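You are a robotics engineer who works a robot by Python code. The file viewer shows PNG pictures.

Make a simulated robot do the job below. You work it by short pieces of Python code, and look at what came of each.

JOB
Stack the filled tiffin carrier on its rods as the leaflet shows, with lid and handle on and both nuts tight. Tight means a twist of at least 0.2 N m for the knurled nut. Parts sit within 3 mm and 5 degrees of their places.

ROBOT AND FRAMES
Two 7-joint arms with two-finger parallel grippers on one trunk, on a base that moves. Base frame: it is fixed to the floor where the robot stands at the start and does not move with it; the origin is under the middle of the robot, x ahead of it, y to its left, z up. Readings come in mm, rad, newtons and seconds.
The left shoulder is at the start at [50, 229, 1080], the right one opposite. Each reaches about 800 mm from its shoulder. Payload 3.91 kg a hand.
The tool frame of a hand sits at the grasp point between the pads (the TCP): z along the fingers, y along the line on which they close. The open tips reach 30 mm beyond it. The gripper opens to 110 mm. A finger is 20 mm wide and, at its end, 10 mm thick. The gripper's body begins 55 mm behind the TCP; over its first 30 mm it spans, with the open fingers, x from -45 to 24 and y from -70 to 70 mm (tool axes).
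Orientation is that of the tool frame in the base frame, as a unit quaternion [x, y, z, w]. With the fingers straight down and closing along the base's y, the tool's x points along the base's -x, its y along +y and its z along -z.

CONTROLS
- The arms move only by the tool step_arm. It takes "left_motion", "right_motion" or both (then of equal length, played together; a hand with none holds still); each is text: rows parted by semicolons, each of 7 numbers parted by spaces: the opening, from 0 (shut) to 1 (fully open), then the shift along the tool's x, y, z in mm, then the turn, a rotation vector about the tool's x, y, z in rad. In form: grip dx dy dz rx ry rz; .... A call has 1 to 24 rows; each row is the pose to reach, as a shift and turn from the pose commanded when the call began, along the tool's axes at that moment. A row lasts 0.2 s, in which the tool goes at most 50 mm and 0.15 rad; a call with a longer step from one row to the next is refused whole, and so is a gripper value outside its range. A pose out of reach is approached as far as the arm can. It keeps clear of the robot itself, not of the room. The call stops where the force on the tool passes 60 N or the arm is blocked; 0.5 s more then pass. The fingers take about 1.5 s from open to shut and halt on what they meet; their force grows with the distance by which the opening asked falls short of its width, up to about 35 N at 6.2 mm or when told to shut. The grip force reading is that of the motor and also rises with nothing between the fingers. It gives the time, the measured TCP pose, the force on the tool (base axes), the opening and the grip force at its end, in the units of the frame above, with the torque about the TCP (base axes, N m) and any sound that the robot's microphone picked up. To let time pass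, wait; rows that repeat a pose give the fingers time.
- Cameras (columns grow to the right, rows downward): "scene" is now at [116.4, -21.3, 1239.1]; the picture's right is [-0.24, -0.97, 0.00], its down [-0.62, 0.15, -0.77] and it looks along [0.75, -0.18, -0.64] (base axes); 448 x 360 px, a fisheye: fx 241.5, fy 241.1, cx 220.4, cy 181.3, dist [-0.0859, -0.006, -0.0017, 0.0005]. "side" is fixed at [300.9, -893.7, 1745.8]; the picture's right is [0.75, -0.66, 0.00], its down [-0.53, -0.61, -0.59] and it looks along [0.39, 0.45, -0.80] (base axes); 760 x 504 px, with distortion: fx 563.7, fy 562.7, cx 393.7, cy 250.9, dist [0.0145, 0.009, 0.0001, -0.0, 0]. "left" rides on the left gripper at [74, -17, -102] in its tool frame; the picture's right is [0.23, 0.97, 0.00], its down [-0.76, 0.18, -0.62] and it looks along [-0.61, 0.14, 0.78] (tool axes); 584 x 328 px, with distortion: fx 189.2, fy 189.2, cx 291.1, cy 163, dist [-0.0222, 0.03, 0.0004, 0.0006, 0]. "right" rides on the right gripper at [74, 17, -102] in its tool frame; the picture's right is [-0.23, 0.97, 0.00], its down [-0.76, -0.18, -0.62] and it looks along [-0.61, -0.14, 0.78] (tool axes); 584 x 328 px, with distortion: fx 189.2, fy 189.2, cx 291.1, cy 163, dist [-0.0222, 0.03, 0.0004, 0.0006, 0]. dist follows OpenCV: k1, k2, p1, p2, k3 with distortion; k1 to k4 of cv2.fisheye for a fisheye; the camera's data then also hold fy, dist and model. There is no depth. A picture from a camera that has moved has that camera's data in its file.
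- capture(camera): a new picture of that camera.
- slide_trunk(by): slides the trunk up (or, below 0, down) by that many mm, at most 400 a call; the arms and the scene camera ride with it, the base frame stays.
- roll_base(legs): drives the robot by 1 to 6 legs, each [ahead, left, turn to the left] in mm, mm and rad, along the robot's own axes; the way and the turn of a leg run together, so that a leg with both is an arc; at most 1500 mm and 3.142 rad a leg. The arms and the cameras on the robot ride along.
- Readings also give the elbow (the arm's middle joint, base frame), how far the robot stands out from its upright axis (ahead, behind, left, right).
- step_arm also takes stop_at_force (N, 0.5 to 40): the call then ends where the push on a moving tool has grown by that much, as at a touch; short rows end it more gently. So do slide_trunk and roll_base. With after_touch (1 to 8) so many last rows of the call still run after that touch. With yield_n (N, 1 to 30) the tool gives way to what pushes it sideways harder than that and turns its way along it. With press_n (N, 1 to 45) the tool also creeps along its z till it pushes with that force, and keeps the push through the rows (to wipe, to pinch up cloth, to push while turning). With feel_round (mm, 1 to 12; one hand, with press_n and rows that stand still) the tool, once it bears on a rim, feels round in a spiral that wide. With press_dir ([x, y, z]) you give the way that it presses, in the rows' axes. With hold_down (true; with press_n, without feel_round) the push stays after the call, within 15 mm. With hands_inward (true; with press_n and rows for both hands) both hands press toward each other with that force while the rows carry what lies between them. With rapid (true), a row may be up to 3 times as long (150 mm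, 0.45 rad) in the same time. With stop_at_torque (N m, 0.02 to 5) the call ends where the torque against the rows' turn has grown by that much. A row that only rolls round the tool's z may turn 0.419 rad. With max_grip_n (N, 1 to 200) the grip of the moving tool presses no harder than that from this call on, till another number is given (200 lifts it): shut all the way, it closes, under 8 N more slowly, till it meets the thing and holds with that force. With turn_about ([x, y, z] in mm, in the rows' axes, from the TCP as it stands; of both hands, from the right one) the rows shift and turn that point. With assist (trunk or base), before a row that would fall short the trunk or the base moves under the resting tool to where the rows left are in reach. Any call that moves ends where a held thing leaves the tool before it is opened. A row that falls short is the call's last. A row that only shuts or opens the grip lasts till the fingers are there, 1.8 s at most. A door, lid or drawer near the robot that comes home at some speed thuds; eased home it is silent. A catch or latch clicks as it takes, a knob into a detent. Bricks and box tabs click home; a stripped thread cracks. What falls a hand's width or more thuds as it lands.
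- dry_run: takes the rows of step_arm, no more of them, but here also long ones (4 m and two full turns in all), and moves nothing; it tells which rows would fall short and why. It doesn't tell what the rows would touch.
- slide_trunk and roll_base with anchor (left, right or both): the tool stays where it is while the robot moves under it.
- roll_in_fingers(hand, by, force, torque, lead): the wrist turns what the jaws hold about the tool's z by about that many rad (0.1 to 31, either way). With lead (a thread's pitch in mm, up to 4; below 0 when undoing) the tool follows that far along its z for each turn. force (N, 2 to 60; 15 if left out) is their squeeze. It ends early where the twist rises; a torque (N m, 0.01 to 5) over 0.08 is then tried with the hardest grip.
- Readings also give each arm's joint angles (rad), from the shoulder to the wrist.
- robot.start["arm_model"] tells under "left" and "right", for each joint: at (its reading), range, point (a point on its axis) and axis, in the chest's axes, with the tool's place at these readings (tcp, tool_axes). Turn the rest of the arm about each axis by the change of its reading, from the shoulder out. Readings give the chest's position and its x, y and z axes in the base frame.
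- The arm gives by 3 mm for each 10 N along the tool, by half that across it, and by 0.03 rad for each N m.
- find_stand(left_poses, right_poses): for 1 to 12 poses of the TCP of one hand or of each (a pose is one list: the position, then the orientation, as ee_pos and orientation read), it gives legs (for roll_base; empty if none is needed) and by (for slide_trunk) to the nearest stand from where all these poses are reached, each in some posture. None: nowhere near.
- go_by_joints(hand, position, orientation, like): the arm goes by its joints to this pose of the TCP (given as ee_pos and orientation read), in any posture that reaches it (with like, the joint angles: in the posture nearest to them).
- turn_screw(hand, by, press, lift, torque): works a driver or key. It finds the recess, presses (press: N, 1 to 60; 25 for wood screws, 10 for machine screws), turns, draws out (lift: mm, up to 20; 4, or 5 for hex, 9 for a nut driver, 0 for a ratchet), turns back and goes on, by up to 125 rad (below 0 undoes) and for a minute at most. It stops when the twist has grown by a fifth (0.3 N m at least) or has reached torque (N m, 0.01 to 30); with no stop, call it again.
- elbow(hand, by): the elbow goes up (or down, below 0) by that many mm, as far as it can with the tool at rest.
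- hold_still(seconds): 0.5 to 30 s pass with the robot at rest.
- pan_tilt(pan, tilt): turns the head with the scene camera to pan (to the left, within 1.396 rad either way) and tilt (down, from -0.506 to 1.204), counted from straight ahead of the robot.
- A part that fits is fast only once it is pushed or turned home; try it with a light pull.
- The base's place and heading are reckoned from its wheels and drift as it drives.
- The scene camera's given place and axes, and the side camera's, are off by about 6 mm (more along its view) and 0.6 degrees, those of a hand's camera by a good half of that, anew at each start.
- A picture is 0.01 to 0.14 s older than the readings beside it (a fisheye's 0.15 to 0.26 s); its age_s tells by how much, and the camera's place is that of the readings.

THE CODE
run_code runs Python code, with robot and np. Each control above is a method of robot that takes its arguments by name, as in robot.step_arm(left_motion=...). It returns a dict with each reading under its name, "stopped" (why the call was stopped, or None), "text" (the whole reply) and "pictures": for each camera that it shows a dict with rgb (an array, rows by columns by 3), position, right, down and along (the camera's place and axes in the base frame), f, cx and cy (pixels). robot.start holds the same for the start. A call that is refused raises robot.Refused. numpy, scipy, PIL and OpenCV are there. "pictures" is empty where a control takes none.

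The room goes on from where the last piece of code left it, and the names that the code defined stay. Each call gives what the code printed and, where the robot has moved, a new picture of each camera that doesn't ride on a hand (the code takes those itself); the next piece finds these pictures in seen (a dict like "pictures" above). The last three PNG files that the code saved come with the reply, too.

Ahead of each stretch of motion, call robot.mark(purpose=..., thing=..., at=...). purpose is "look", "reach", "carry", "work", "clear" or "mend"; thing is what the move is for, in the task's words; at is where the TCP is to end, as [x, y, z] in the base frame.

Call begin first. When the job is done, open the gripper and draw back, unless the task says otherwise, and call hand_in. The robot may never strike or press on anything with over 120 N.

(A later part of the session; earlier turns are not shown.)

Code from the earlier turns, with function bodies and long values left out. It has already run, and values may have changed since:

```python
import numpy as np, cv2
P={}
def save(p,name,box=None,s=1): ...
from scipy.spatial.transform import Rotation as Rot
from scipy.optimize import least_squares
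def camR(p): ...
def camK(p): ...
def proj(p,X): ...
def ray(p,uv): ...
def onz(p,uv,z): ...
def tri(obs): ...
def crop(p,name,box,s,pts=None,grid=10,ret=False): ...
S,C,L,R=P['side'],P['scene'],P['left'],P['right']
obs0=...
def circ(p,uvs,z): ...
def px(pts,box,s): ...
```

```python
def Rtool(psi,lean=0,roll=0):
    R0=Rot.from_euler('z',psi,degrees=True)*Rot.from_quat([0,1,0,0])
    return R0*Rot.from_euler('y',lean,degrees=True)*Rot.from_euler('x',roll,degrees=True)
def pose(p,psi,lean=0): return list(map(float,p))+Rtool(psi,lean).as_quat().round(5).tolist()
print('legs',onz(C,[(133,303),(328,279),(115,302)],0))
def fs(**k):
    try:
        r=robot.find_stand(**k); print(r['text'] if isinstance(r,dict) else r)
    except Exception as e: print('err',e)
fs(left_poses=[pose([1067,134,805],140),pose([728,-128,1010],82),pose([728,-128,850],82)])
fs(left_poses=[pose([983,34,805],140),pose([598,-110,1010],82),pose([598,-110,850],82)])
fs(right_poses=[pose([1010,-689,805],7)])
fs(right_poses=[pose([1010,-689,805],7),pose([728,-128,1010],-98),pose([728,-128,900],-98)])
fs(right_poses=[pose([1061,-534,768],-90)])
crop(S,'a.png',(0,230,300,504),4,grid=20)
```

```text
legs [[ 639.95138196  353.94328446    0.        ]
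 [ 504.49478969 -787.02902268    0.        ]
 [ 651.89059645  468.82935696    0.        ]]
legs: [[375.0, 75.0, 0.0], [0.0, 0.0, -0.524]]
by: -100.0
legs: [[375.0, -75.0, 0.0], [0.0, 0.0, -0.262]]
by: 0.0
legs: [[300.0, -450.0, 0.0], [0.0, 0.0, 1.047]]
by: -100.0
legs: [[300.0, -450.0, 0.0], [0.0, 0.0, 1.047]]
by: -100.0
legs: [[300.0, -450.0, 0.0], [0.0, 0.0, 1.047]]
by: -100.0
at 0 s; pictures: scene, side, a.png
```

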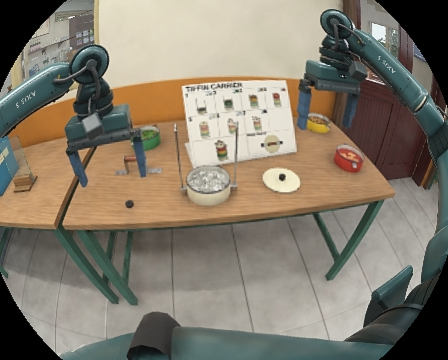

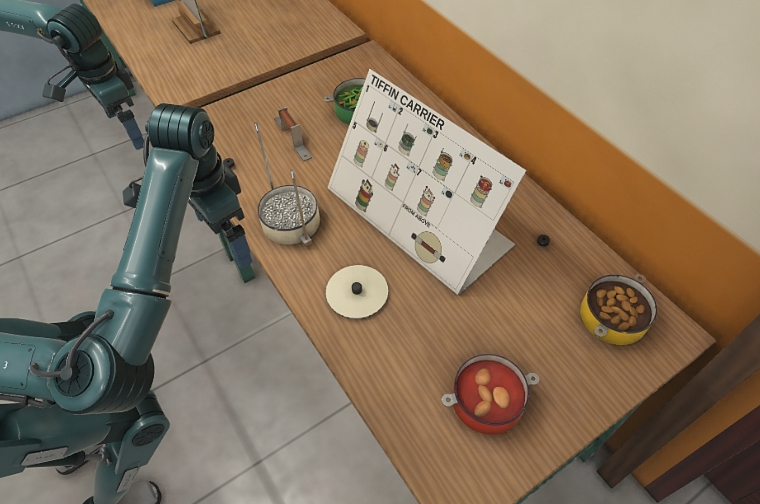

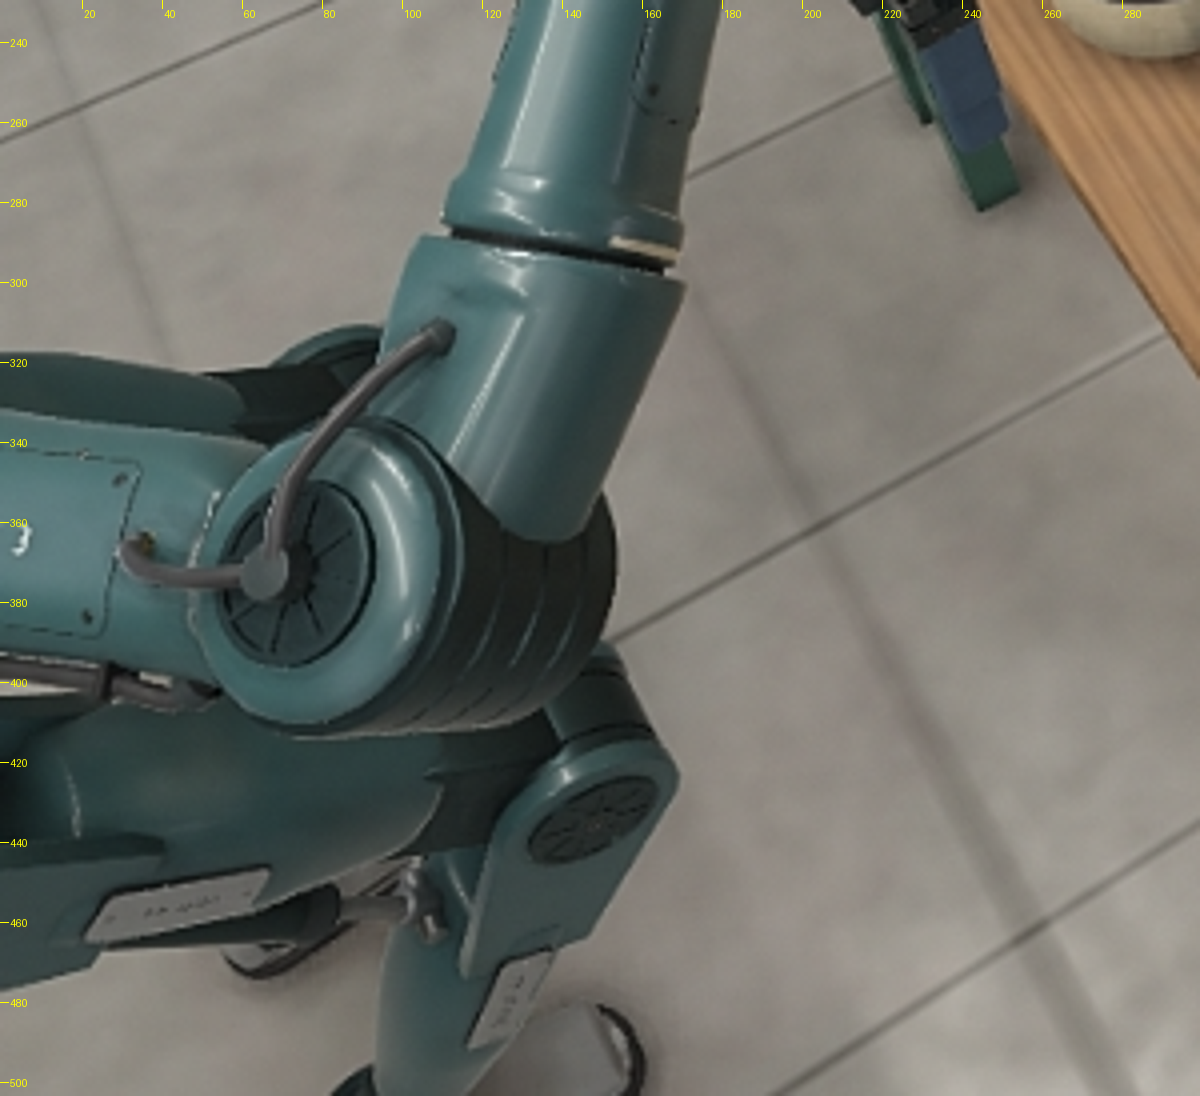

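```python
from scipy.interpolate import PchipInterpolator
ST={'r':robot.start}
CMD={'left':[np.array([464.5,93.0,1016.]),Rtool(0),1.0],'right':[np.array([453.5,-323.,1081.4]),Rtool(0),1.0]}
def meas(h,r=None):
    r=r or ST['r']; return np.array(r[h+'_ee_pos'],float),Rot.from_quat(r[h+'_orientation'])
def ypr(Rr):
    M=Rr.as_matrix(); psi=np.degrees(np.arctan2(-M[0,1],M[1,1]))
    e=(Rtool(psi).inv()*Rr).as_rotvec(); return np.round([psi,np.degrees(e[1]),np.degrees(e[0])],2)
def show(r,hs=('left','right')):
    ST['r']=r
    print('t',r.get('t'),'stopped',r['stopped'],'base',r.get('robot x, y, heading'),'chest',r.get('chest position'))
    for h in hs:
        p,Q=meas(h,r)
        print(h,p,'psi/lean/roll',ypr(Q),'cmd-meas',(CMD[h][0]-p).round(1),np.degrees((CMD[h][1]*Q.inv()).as_rotvec()).round(2),'F',r[h+'_contact_force'],'T',r[h+'_wrist_torque'],'w',r[h+'_gripper_width'],r[h+'_gripper_force'],'elb',r[h+'_elbow'],'q',r[h+'_joint angles'])
    for l in r['text'].split('\n'):
        if not any(l.startswith(k) for k in('left_','right_','t:','trunk','robot x','stands','chest','head')): print('  >',l)
def plan(h,wps,n=None,vmax=42,wmax=0.135,ease=True,psi0=None):
    # wps: list of (pos, psi, lean, roll, grip)
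    p0,Q0,g0=CMD[h]; a0=ypr(Q0).astype(float)
    if psi0 is not None: a0[0]+=360*round((psi0-a0[0])/360)
    else: a0[0]+=360*round((wps[0][1]-a0[0])/360)
    K=np.array([np.r_[p0,a0,g0]]+[np.r_[w[0],w[1],w[2],w[3],w[4]] for w in wps],float)
    d=np.maximum(np.maximum(np.linalg.norm(np.diff(K[:,:3],axis=0),axis=1)/vmax,np.radians(np.linalg.norm(np.diff(K[:,3:6],axis=0),axis=1))/wmax),1e-3)
    s=np.r_[0,np.cumsum(d)]
    if len(K)>2: f=PchipInterpolator(s,K)
    else: f=lambda u:K[0]+np.outer(u/s[-1],K[1]-K[0])
    u=np.linspace(0,s[-1],400);D=f(u)
    dd=np.maximum(np.maximum(np.linalg.norm(np.diff(D[:,:3],axis=0),axis=1)/vmax,np.radians(np.linalg.norm(np.diff(D[:,3:6],axis=0),axis=1))/wmax),1e-9)
    c=np.r_[0,np.cumsum(dd)]
    if n is None: n=max(2,int(np.ceil(c[-1]+(2 if ease else 0))))
    w=np.ones(n)
    if ease and n>=5: w[0]=w[-1]=.3;w[1]=w[-2]=.7
    t=np.cumsum(w)/w.sum()*c[-1]
    D=f(np.interp(t,c,u))
    return [(x[:3],Rtool(*x[3:6]),float(np.clip(x[6],0,1))) for x in D]
def rows(h,path):
    p0,Q0,_=CMD[h]
    return '; '.join('%.4f %.2f %.2f %.2f %.5f %.5f %.5f'%(g,*Q0.inv().apply(p-p0),*(Q0.inv()*Q).as_rotvec()) for p,Q,g in path)
def dry(**paths):
    r=robot.dry_run(**{h+'_motion':rows(h,p) for h,p in paths.items()}); print(r['text'])
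def go(left=None,right=None,quiet=False,**kw):
    paths={h:p for h,p in(('left',left),('right',right)) if p is not None}
    r=robot.step_arm(**{h+'_motion':rows(h,p) for h,p in paths.items()},**kw)
    for h,p in paths.items():
        if r['stopped'] or 'press_n' in kw or 'yield_n' in kw:
            m,Q=meas(h,r); CMD[h]=[m,Q,p[-1][2]]
        else: CMD[h]=[p[-1][0].copy(),p[-1][1],p[-1][2]]
    ST['r']=r
    if not quiet: show(r,paths.keys())
    return r
LOG={}
def snap(tag,cams=('left','right','scene','side')):
    for c in cams:
        p=dict(robot.capture(camera=c)['pictures'][c]);p['cam']=c;p['tag']=tag;p['r']=ST['r'];LOG[tag,c]=p
    return [LOG[tag,c] for c in cams]
for c in P: P[c]['cam']=c;P[c]['tag']='s0';P[c]['r']=robot.start;LOG['s0',c]=P[c]
pl=plan('left',[([420,330,1085],90,0,0,0.6)])
pr=plan('right',[([300,-470,1000],-38,0,0,1.0)],n=len(pl))
print(len(pl)); dry(left=pl,right=pr)
print(onz(S,[(66,470),(140,497)],60))
```

```text
14
every row is in reach
[[-102.94546333   72.34136768   60.        ]
 [  21.71523951 -135.20716778   60.        ]]
at 0 s; pictures: scene, side
```

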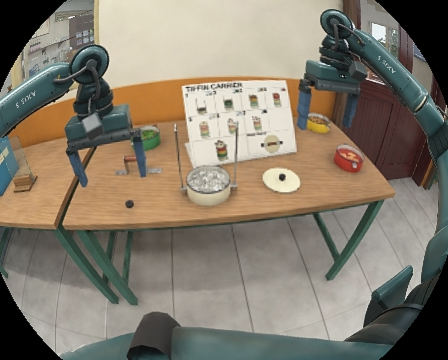

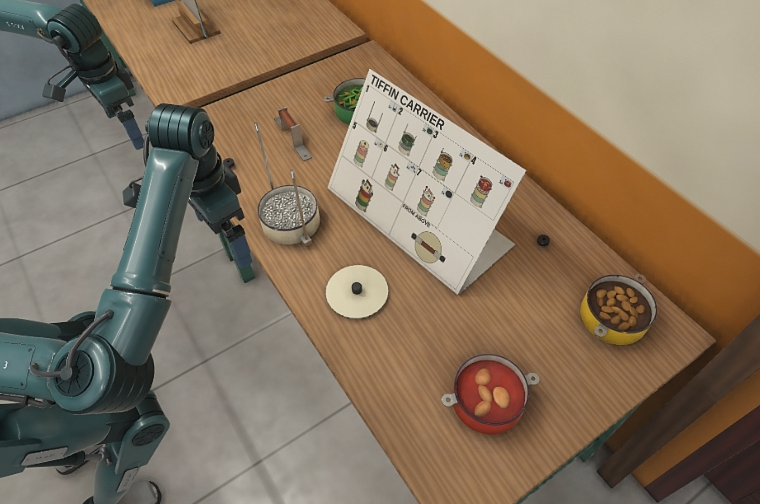

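```python
robot.mark(purpose='reach',thing='green tin',at=[420,330,1085])
r=go(left=pl,right=pr)
snap('s0b')
save(LOG['s0b','left'],'l.png',None,2)
```

```text
t 3.5 stopped None base [0.5, 0.5, 0.002] chest [0.2, -1.4, 1080.0]
left [ 421.   331.4 1084.2] psi/lean/roll [9.e+01 8.e-02 8.e-02] cmd-meas [-1.  -1.4  0.8] [ 0.08  0.08 -0.  ] F [-0.7, 0.2, -0.5] T [0.0, 0.01, 0.02] w 65.6 0.0 elb [183.6, 490.9, 1176.0] q [2.204, 1.07, -1.768, 1.71, -1.216, 1.883, -0.902]
right [ 301.  -471.   999.4] psi/lean/roll [-37.81   0.     0.  ] cmd-meas [-1.   1.   0.6] [ 0.    0.   -0.19] F [-0.3, -0.1, 0.5] T [-0.03, 0.0, -0.03] w 109.8 0.0 elb [33.8, -538.4, 1072.4] q [1.943, 1.696, -1.532, 1.995, -1.44, 1.96, -2.159]
  > left joints allow a turn about the tool's z of: [2.094, -4.014]
  > right joints allow a turn about the tool's z of: [5.061, -0.698]
at 4 s; pictures: scene, side, l.png
```

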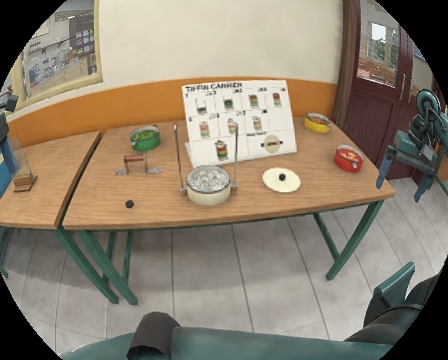

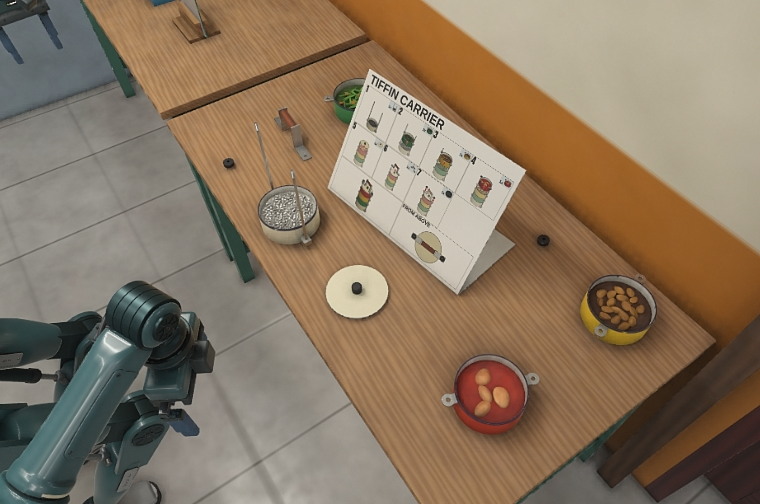

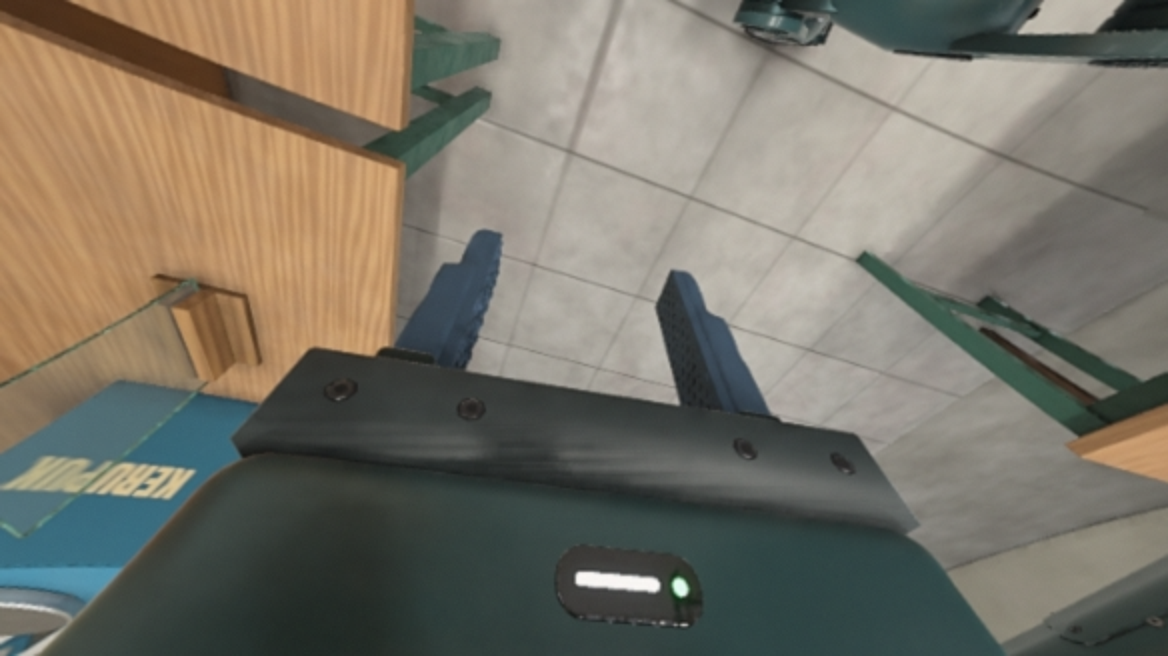

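```python
def drive(x,y,hdg):
    x0,y0,h0=ST['r']['robot x, y, heading']
    th=np.radians(hdg)-h0
    D=Rot.from_euler('z',-h0-th/2).apply([x-x0,y-y0,0])[:2]*((th/2)/np.sin(th/2) if abs(th)>1e-6 else 1)
    print('leg',D,th)
    old={h:meas(h) for h in CMD}
    r=robot.roll_base(legs=[[float(D[0]),float(D[1]),float(th)]])
    for h in CMD:
        p,Q=meas(h,r); dpsi=ypr(Q)[0]-ypr(old[h][1])[0]; Z=Rot.from_euler('z',dpsi,degrees=True)
        CMD[h]=[p+Z.apply(CMD[h][0]-old[h][0]),Z*CMD[h][1],CMD[h][2]]
    show(r); return r
robot.mark(purpose='reach',thing='green tin',at=[894,136,1085])
r=drive(365,60,-30)
snap('s1')
save(LOG['s1','left'],'l.png',None,2)
save(LOG['s1','scene'],'c.png',None,3)
```

```text
leg [340.7404754  153.23309458] -0.5255987755982988
t 6.0 stopped None base [364.8, 65.8, -0.527] chest [362.3, 66.5, 1078.7]
left [ 893.3  139.  1084. ] psi/lean/roll [59.59  0.    0.  ] cmd-meas [-1.6 -0.7  0.8] [0. 0. 0.] F [-0.2, -0.5, -1.1] T [-0.01, 0.01, -0.02] w 65.6 0.0 elb [770.3, 397.4, 1173.6] q [2.204, 1.07, -1.766, 1.71, -1.215, 1.883, -0.904]
right [ 387.3 -491.8 1000. ] psi/lean/roll [-6.824e+01 -6.000e-02  9.000e-02] cmd-meas [-0.4  1.4  0.6] [ 0.09 -0.06 -0.19] F [-0.4, 0.4, -0.2] T [0.01, 0.02, 0.02] w 109.8 0.0 elb [121.3, -417.0, 1075.6] q [1.943, 1.695, -1.532, 1.993, -1.44, 1.96, -2.157]
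at 6 s; pictures: scene, side, l.png, c.png
```

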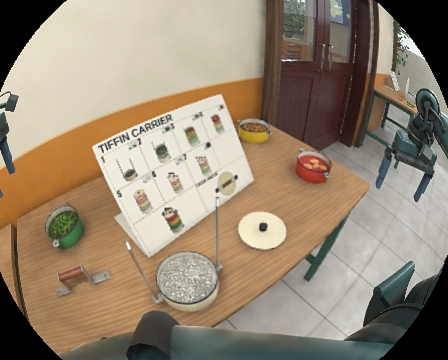

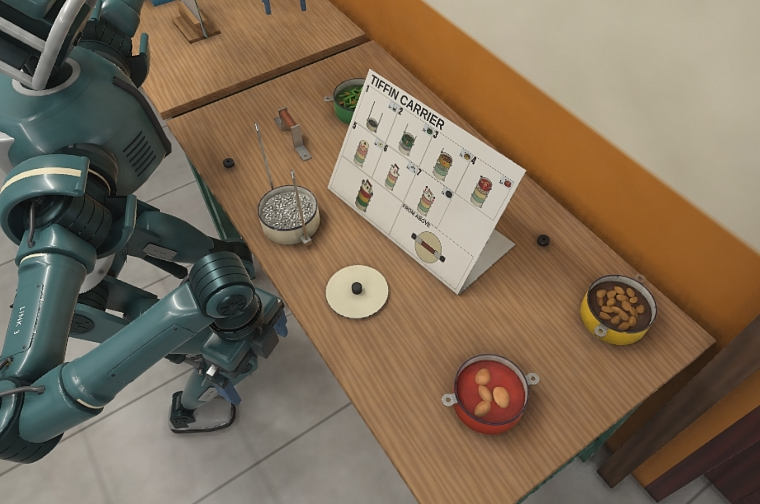

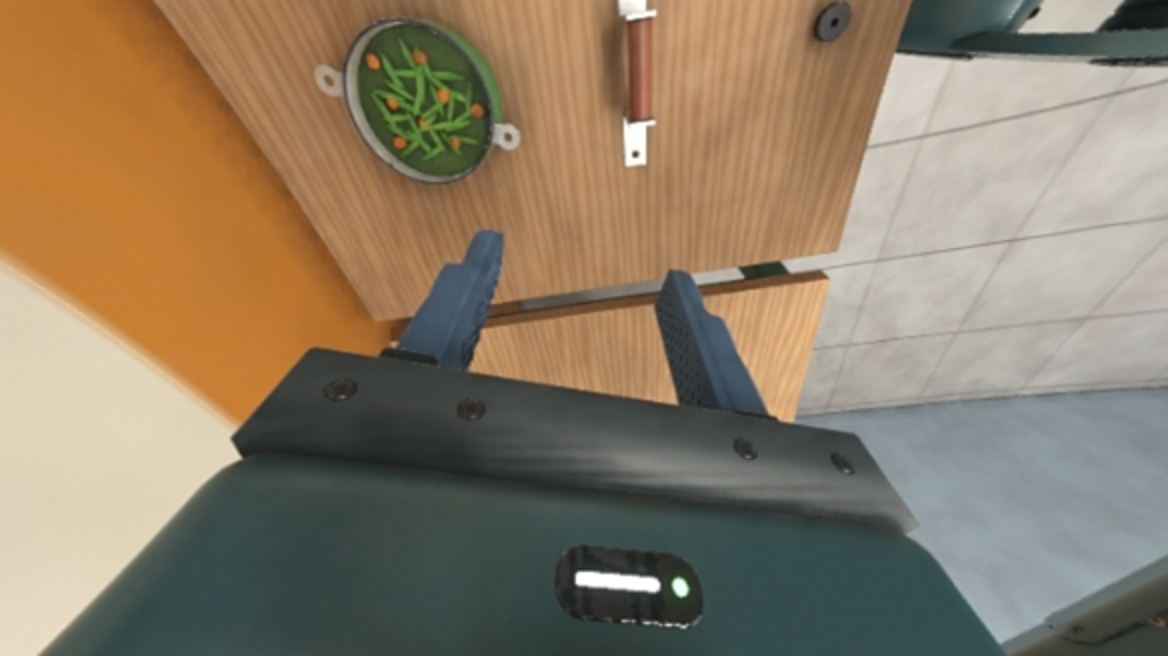

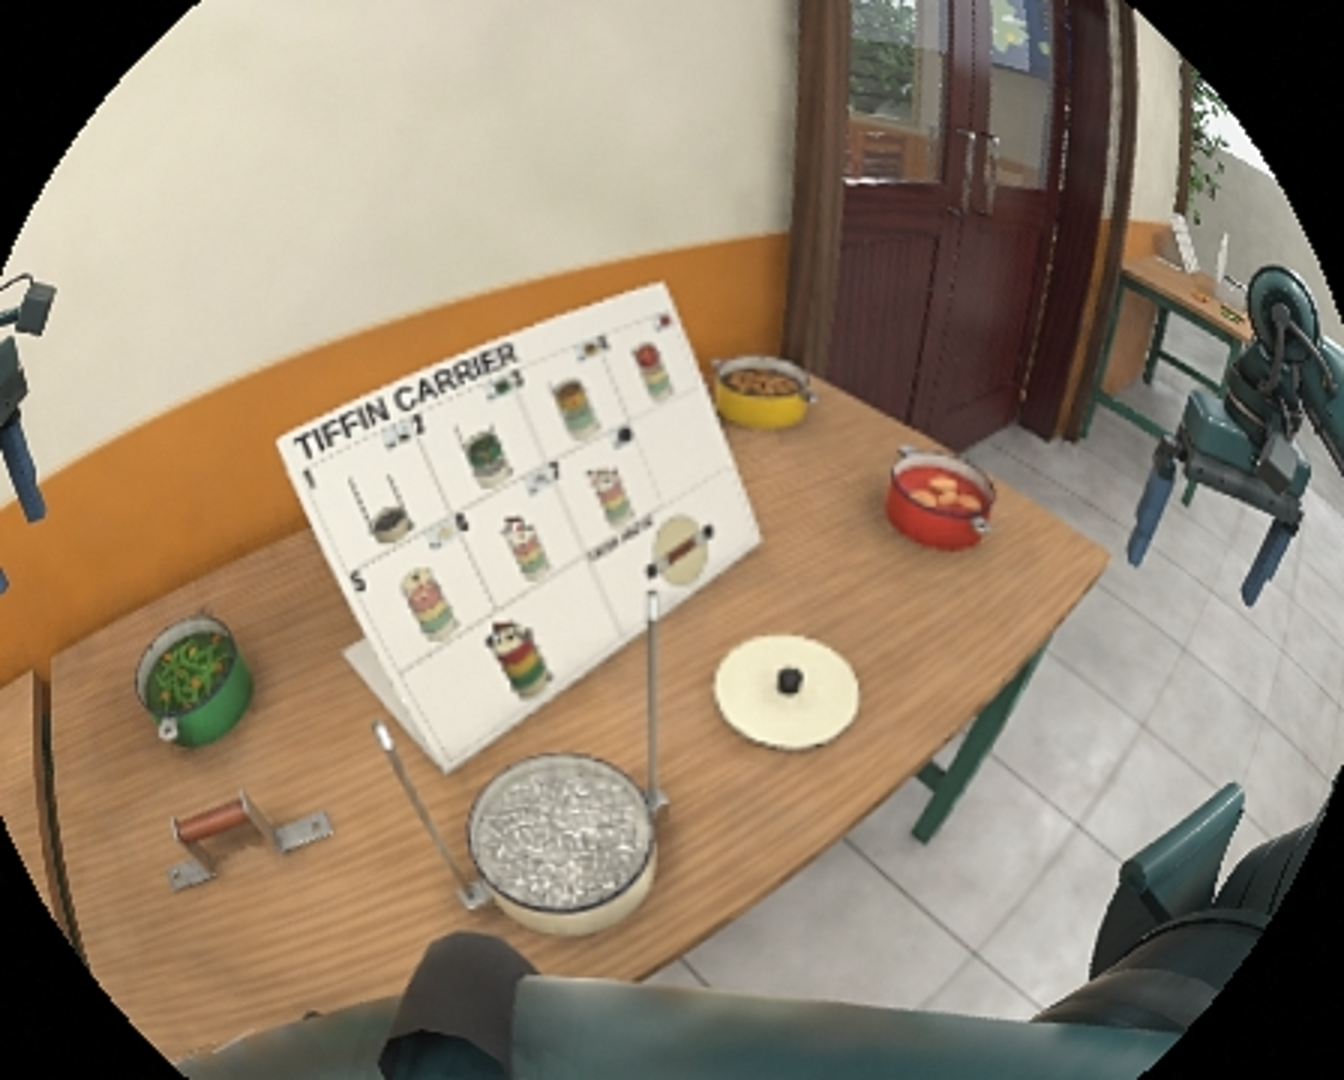

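```python
crop(LOG['s1','left'],'a.png',(150,0,270,100),10)
crop(LOG['s1','left'],'b.png',(295,0,440,95),8)
crop(LOG['s1','scene'],'c.png',(40,190,240,320),7)
```

```text
at 6 s; pictures: a.png, b.png, c.png
```

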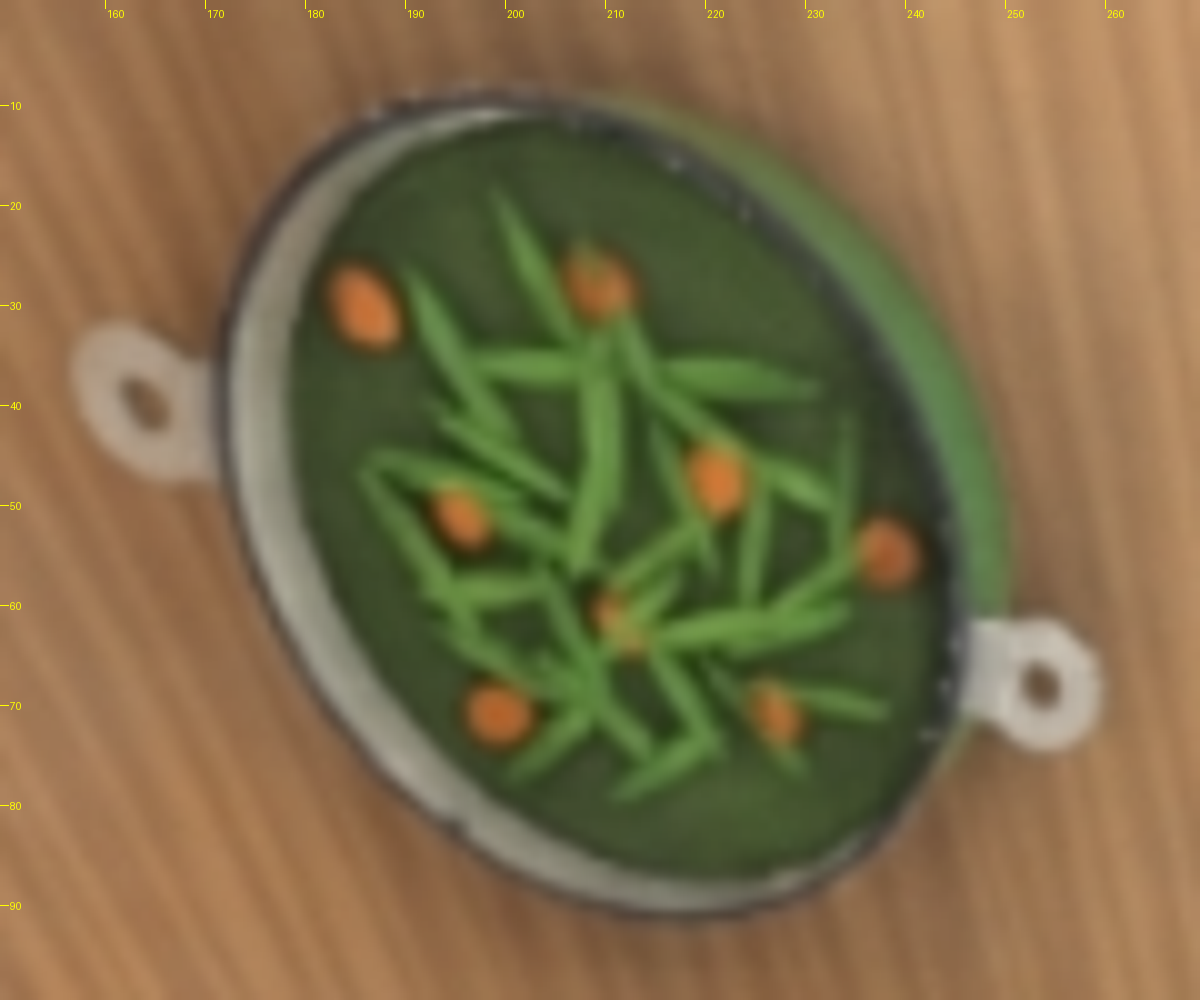

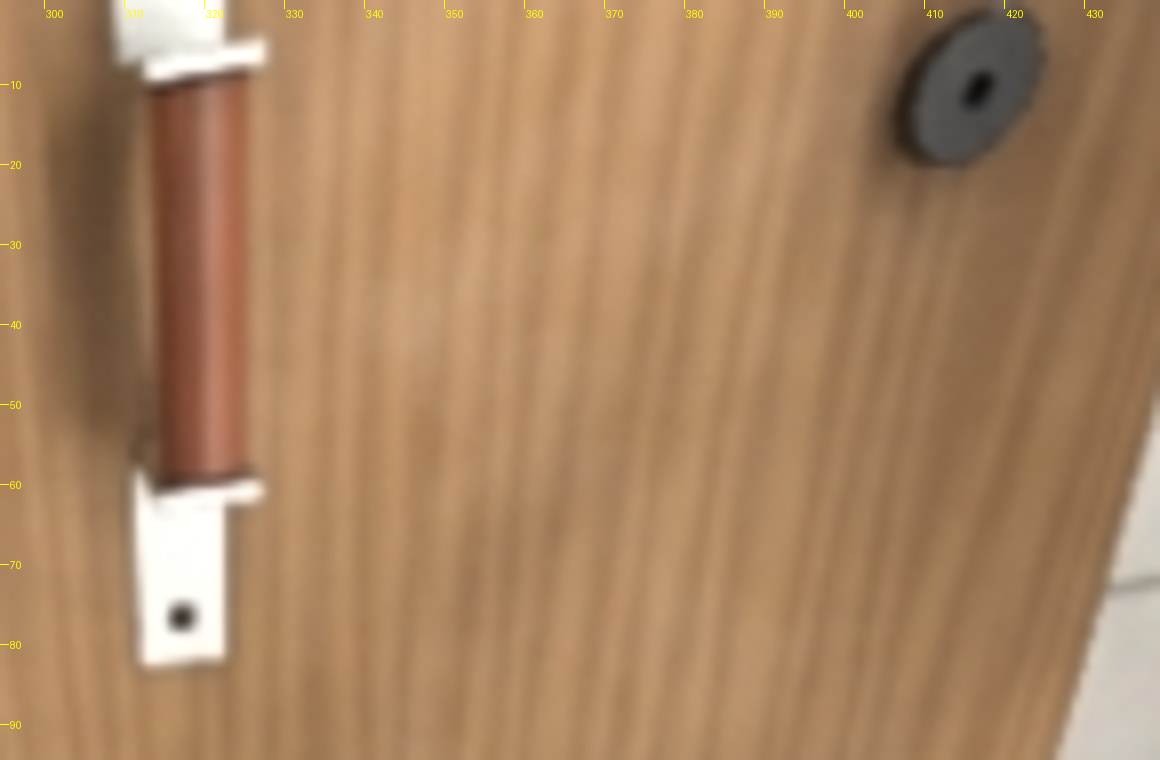

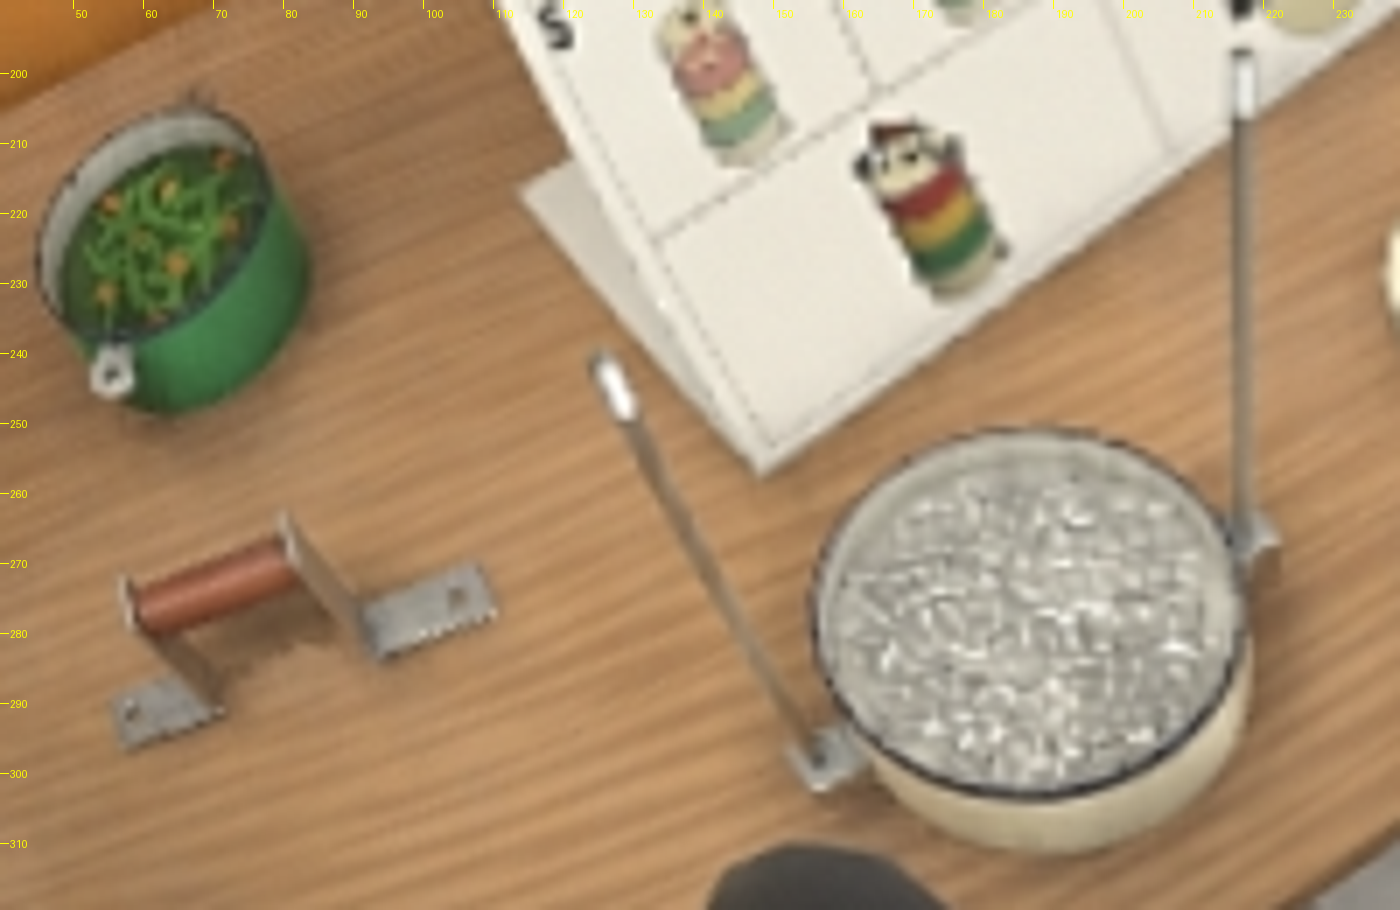

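```python
OBS=[] # (tag,cam,name,u,v,sigma)
def add(tag,cam,box,s,sig=0.4,**pts):
    for k,uv in pts.items():
        u,v=px(uv,box,s) if box is not None else uv
        OBS[:]=[o for o in OBS if o[:3]!=(tag,cam,k)]
        OBS.append((tag,cam,k,float(u),float(v),sig))
for k,o in obs0.items():
    for p,uv in o: add('s0',p['cam'],None,1,0.5,**{k:uv})
add('s0','side',(230,90),5,gN=(489,41),leafBL=(488,487))
add('s0','side',(310,60),12,gN=(210,459))
add('s0','side',(430,220),5,redF=(516,793),yN=(852,553),yF=(1051,291),nut2=(569,95))
add('s0','scene',(100,70),5,0.7,leafBack=(425,367))
add('s1','left',(150,0),10,0.3,gF=(145,405),gN=(1041,685))
add('s1','left',(295,0),8,0.3,hL=(181,617),nut1=(978,89))
add('s1','scene',(40,190),7,0.4,gN=(111,373),hL=(132,713),hR=(457,598),rodLtop=(600,354),rodRtop=(1243,52),rodLbot=(817,759),leafBL=(761,474),leafBack=(517,194))
add('s1','scene',(0,0),3,0.6,leafTL=(277,437),leafTR=(663,282),leafBR=(762,541),knob=(791,676),redN=(982,524),redF=(906,452),yN=(811,397))
STAND={'s0':0,'s0b':0,'s1':1}
ANCH={0:np.zeros(3),1:np.array([365,66,0.])}
CAL={c:np.zeros(6) for c in('side','scene','left','right')};DR={0:np.zeros(3),1:np.zeros(3)};PT={}
def r2w(X,k,dr=None):
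    dr=DR[k] if dr is None else dr
    return Rot.from_euler('z',dr[2]).apply(np.array(X,float)-ANCH[k])+ANCH[k]+np.r_[dr[:2],0]
def w2r(X,k):
    dr=DR[k]; return Rot.from_euler('z',-dr[2]).apply(np.array(X,float)-ANCH[k]-np.r_[dr[:2],0])+ANCH[k]
def cor(p,cal=None,dr=None,frame='w'):
    # corrected camera, in world frame ('w') or in the reckoned frame of stand `frame`
    cal=CAL[p['cam']] if cal is None else cal
    R0=camR(p); U,_,Vt=np.linalg.svd(R0);R0=U@Vt
    q=dict(p); pos=np.array(p['position'])+cal[:3]@R0; R1=Rot.from_rotvec(cal[3:]).as_matrix().T@R0
    if p['cam']!='side':
        k=STAND[p['tag']]; dr=DR[k] if dr is None else dr
        pos=r2w(pos,k,dr); R1=Rot.from_euler('z',dr[2]).apply(R1)
    if frame!='w':
        pos=w2r(pos,frame); R1=Rot.from_euler('z',-DR[frame][2]).apply(R1)
    q['position']=pos;q['right'],q['down'],q['along']=R1
    return q
EXTRA=[]
def BA(verbose=True):
    from collections import defaultdict
    by=defaultdict(list)
    for o in OBS: by[o[2]].append(o)
    names=[k for k in by if len(by[k])>=2 or k in PT]
    for k in names:
        if k not in PT: PT[k]=tri([(cor(LOG[o[0],o[1]]),o[3:5]) for o in by[k]])[0]
    pics=defaultdict(list)
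    for o in OBS:
        if o[2] in names: pics[o[0],o[1]].append(o)
    cams=list(CAL);st=[k for k in DR if k!=0]
    x0=np.r_[np.concatenate([CAL[c] for c in cams]),np.concatenate([DR[k] for k in st]),np.concatenate([PT[k] for k in names])]
    def un(x):
        cal={c:x[6*i:6*i+6] for i,c in enumerate(cams)};o=24
        dr={k:x[o+3*i:o+3*i+3] for i,k in enumerate(st)};dr[0]=np.zeros(3);o+=3*len(st)
        return cal,dr,{k:x[o+3*i:o+3*i+3] for i,k in enumerate(names)}
    def res(x,lab=False):
        cal,dr,pt=un(x);out=[];L=[]
        for key,os in pics.items():
            q=cor(LOG[key],cal[key[1]],dr[STAND[key[0]]])
            e=proj(q,[pt[o[2]] for o in os])-np.array([o[3:5] for o in os])
            out.append((e/np.array([o[5] for o in os])[:,None]).ravel());L+=[(o[:3],ee.round(1)) for o,ee in zip(os,e)]
        if lab: return L
        for c in cams:
            sg=np.array([4,4,6,.007,.007,.007]) if c in('side','scene') else np.array([2.2,2.2,3.3,.004,.004,.004])
            out.append(cal[c]/sg)
        for k in st: out.append(dr[k]/np.array([8,8,.01]))
        for k in names: out.append((pt[k]-PT[k])/300)
        for f in EXTRA: out.append(np.atleast_1d(f(pt,cal)))
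        return np.concatenate(out)
    s=least_squares(res,x0,loss='soft_l1',f_scale=2,x_scale='jac')
    cal,dr,pt=un(s.x);CAL.update(cal);DR.update(dr);PT.update(pt)
    if verbose:
        for c in cams: print(c,CAL[c][:3].round(1),np.degrees(CAL[c][3:]).round(2))
        for k in st: print('drift',k,DR[k][:2].round(1),np.degrees(DR[k][2]).round(2))
        print('cost',s.cost,len(s.fun)-len(s.x)-3*len(names))
        print([(a,b.tolist()) for a,b in res(s.x,True) if np.abs(b).max()>0.9])
    return s
PT['gF']=np.array([1083,34,788.]);PT['yF']=np.array([1098,-741,788.]);PT['nut2']=np.array([1061,-532,746.])
EXTRA[:]=[lambda pt,cal:np.array([pt['gF'][2]-pt['gN'][2],pt['yF'][2]-pt['gN'][2],pt['yN'][2]-pt['gN'][2],pt['redF'][2]-pt['gN'][2],pt['redN'][2]-pt['gN'][2],pt['nut2'][2]-pt['nut1'][2],pt['hL'][2]-pt['hR'][2],pt['rodLtop'][2]-pt['rodRtop'][2]])/0.3,
 lambda pt,cal:np.r_[pt['rodLtop'][:2]-pt['rodLbot'][:2],pt['rodRtop'][:2]-pt['rodRbot'][:2]]/0.7]
s=BA()
for k in PT: print(k,PT[k].round(1),w2r(PT[k],1).round(1))
for a,b in(('gF','gN'),('yF','yN'),('redF','redN'),('hL','hR'),('rodLtop','rodRtop')): d=PT[a]-PT[b];print(a,np.linalg.norm(d).round(1),np.degrees(np.arctan2(d[1],d[0])).round(2))
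```

```text
side [ 0.7  0.9 -5.1] [-0.21  0.15 -0.18]
scene [ 1.5  5.6 -5. ] [ 0.72  0.32 -0.18]
left [-0.2 -0.2 -2. ] [ 0.05  0.03 -0.19]
right [ 1.9 -1.4 -1.7] [0.23 0.32 0.12]
drift 1 [-1.4 -2.6] 0.44
cost 17.29869220520779 70
[]
gF [1095.8   38.   787.6] [1097.    34.9  787.6]
yF [1099.4 -748.6  787.6] [1094.5 -751.7  787.6]
nut2 [1056.7 -541.3  751.6] [1053.4 -544.1  751.6]
rodLtop [674.1 -42.7 975.9] [674.6 -42.5 975.9]
rodRtop [ 652.  -201.8  975.9] [ 651.4 -201.5  975.9]
rodRbot [ 652.  -202.2  763.1] [ 651.3 -201.8  763.1]
rodLbot [674.2 -42.4 762.6] [674.8 -42.2 762.6]
knob [ 659.2 -370.9  762.6] [ 657.3 -370.6  762.6]
nut1 [653.9 128.8 751.6] [655.8 129.1 751.6]
redN [ 622.7 -677.2  787.7] [ 618.4 -676.6  787.7]
leafBR [ 812.5 -516.8  743.2] [ 809.4 -517.6  743.2]
hR [815.   30.7 740.8] [816.1  29.8 740.8]
hL [844.7 187.5 740.8] [847.1 186.3 740.8]
leafTL [ 938.3  -87.7 1005.3] [ 938.5  -89.5 1005.3]
leafTR [ 963.3 -507.8 1005. ] [ 960.2 -509.9 1005. ]
leafBL [790.1 -94.8 743.1] [790.3 -95.5 743.1]
gN [961.4 124.2 787.6] [963.2 122.1 787.6]
redF [ 767.  -749.4  787.6] [ 762.1 -749.9  787.6]
yN [ 939.1 -769.3  787.7] [ 934.  -771.2  787.7]
leafBack [983.  -84.4 739.1] [983.2 -86.6 739.1]
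gF 159.7 -32.67
yF 161.6 7.37
redF 161.3 -26.59
hL 159.5 79.26
rodLtop 160.7 82.12
at 6 s; pictures: none, as the robot has not moved
```

```python
pl=plan('left',[([1020,140,990],125,0,0,0.3),([1065,133,880],147,0,0,0.2)])
print(len(pl)); dry(left=pl)
```

```text
14
every row is in reach
at 6 s; pictures: scene, side
```

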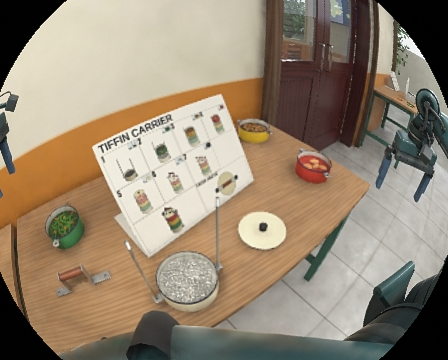

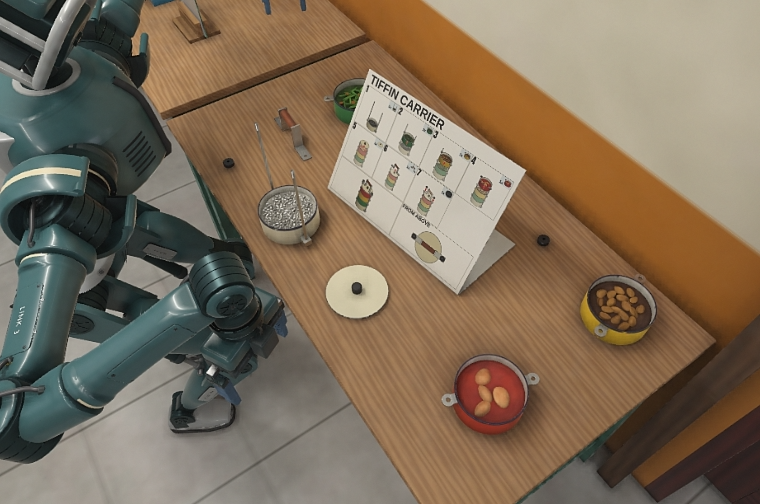

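```python
robot.mark(purpose='reach',thing='green tin',at=[1065,133,880])
r=go(left=pl)
snap('g0');STAND['g0']=1
crop(LOG['g0','left'],'l.png',(230,0,520,220),5)
save(LOG['g0','left'],'a.png',None,2)
```

```text
t 9.3 stopped None base [365.0, 64.5, -0.526] chest [363.5, 66.2, 1080.0]
left [1065.9  132.   877.9] psi/lean/roll [ 1.4723e+02  1.4000e-01 -8.0000e-02] cmd-meas [-0.9  1.   2.1] [ 0.14  0.08 -0.23] F [0.0, 1.0, 0.2] T [0.03, -0.01, 0.01] w 21.8 0.0 elb [822.5, 306.5, 1111.4] q [1.744, 0.805, -1.97, 1.005, -1.318, 1.405, 0.113]
  > left joints allow a turn about the tool's z of: [3.142, -2.967]
at 9 s; pictures: scene, side, l.png, a.png
```

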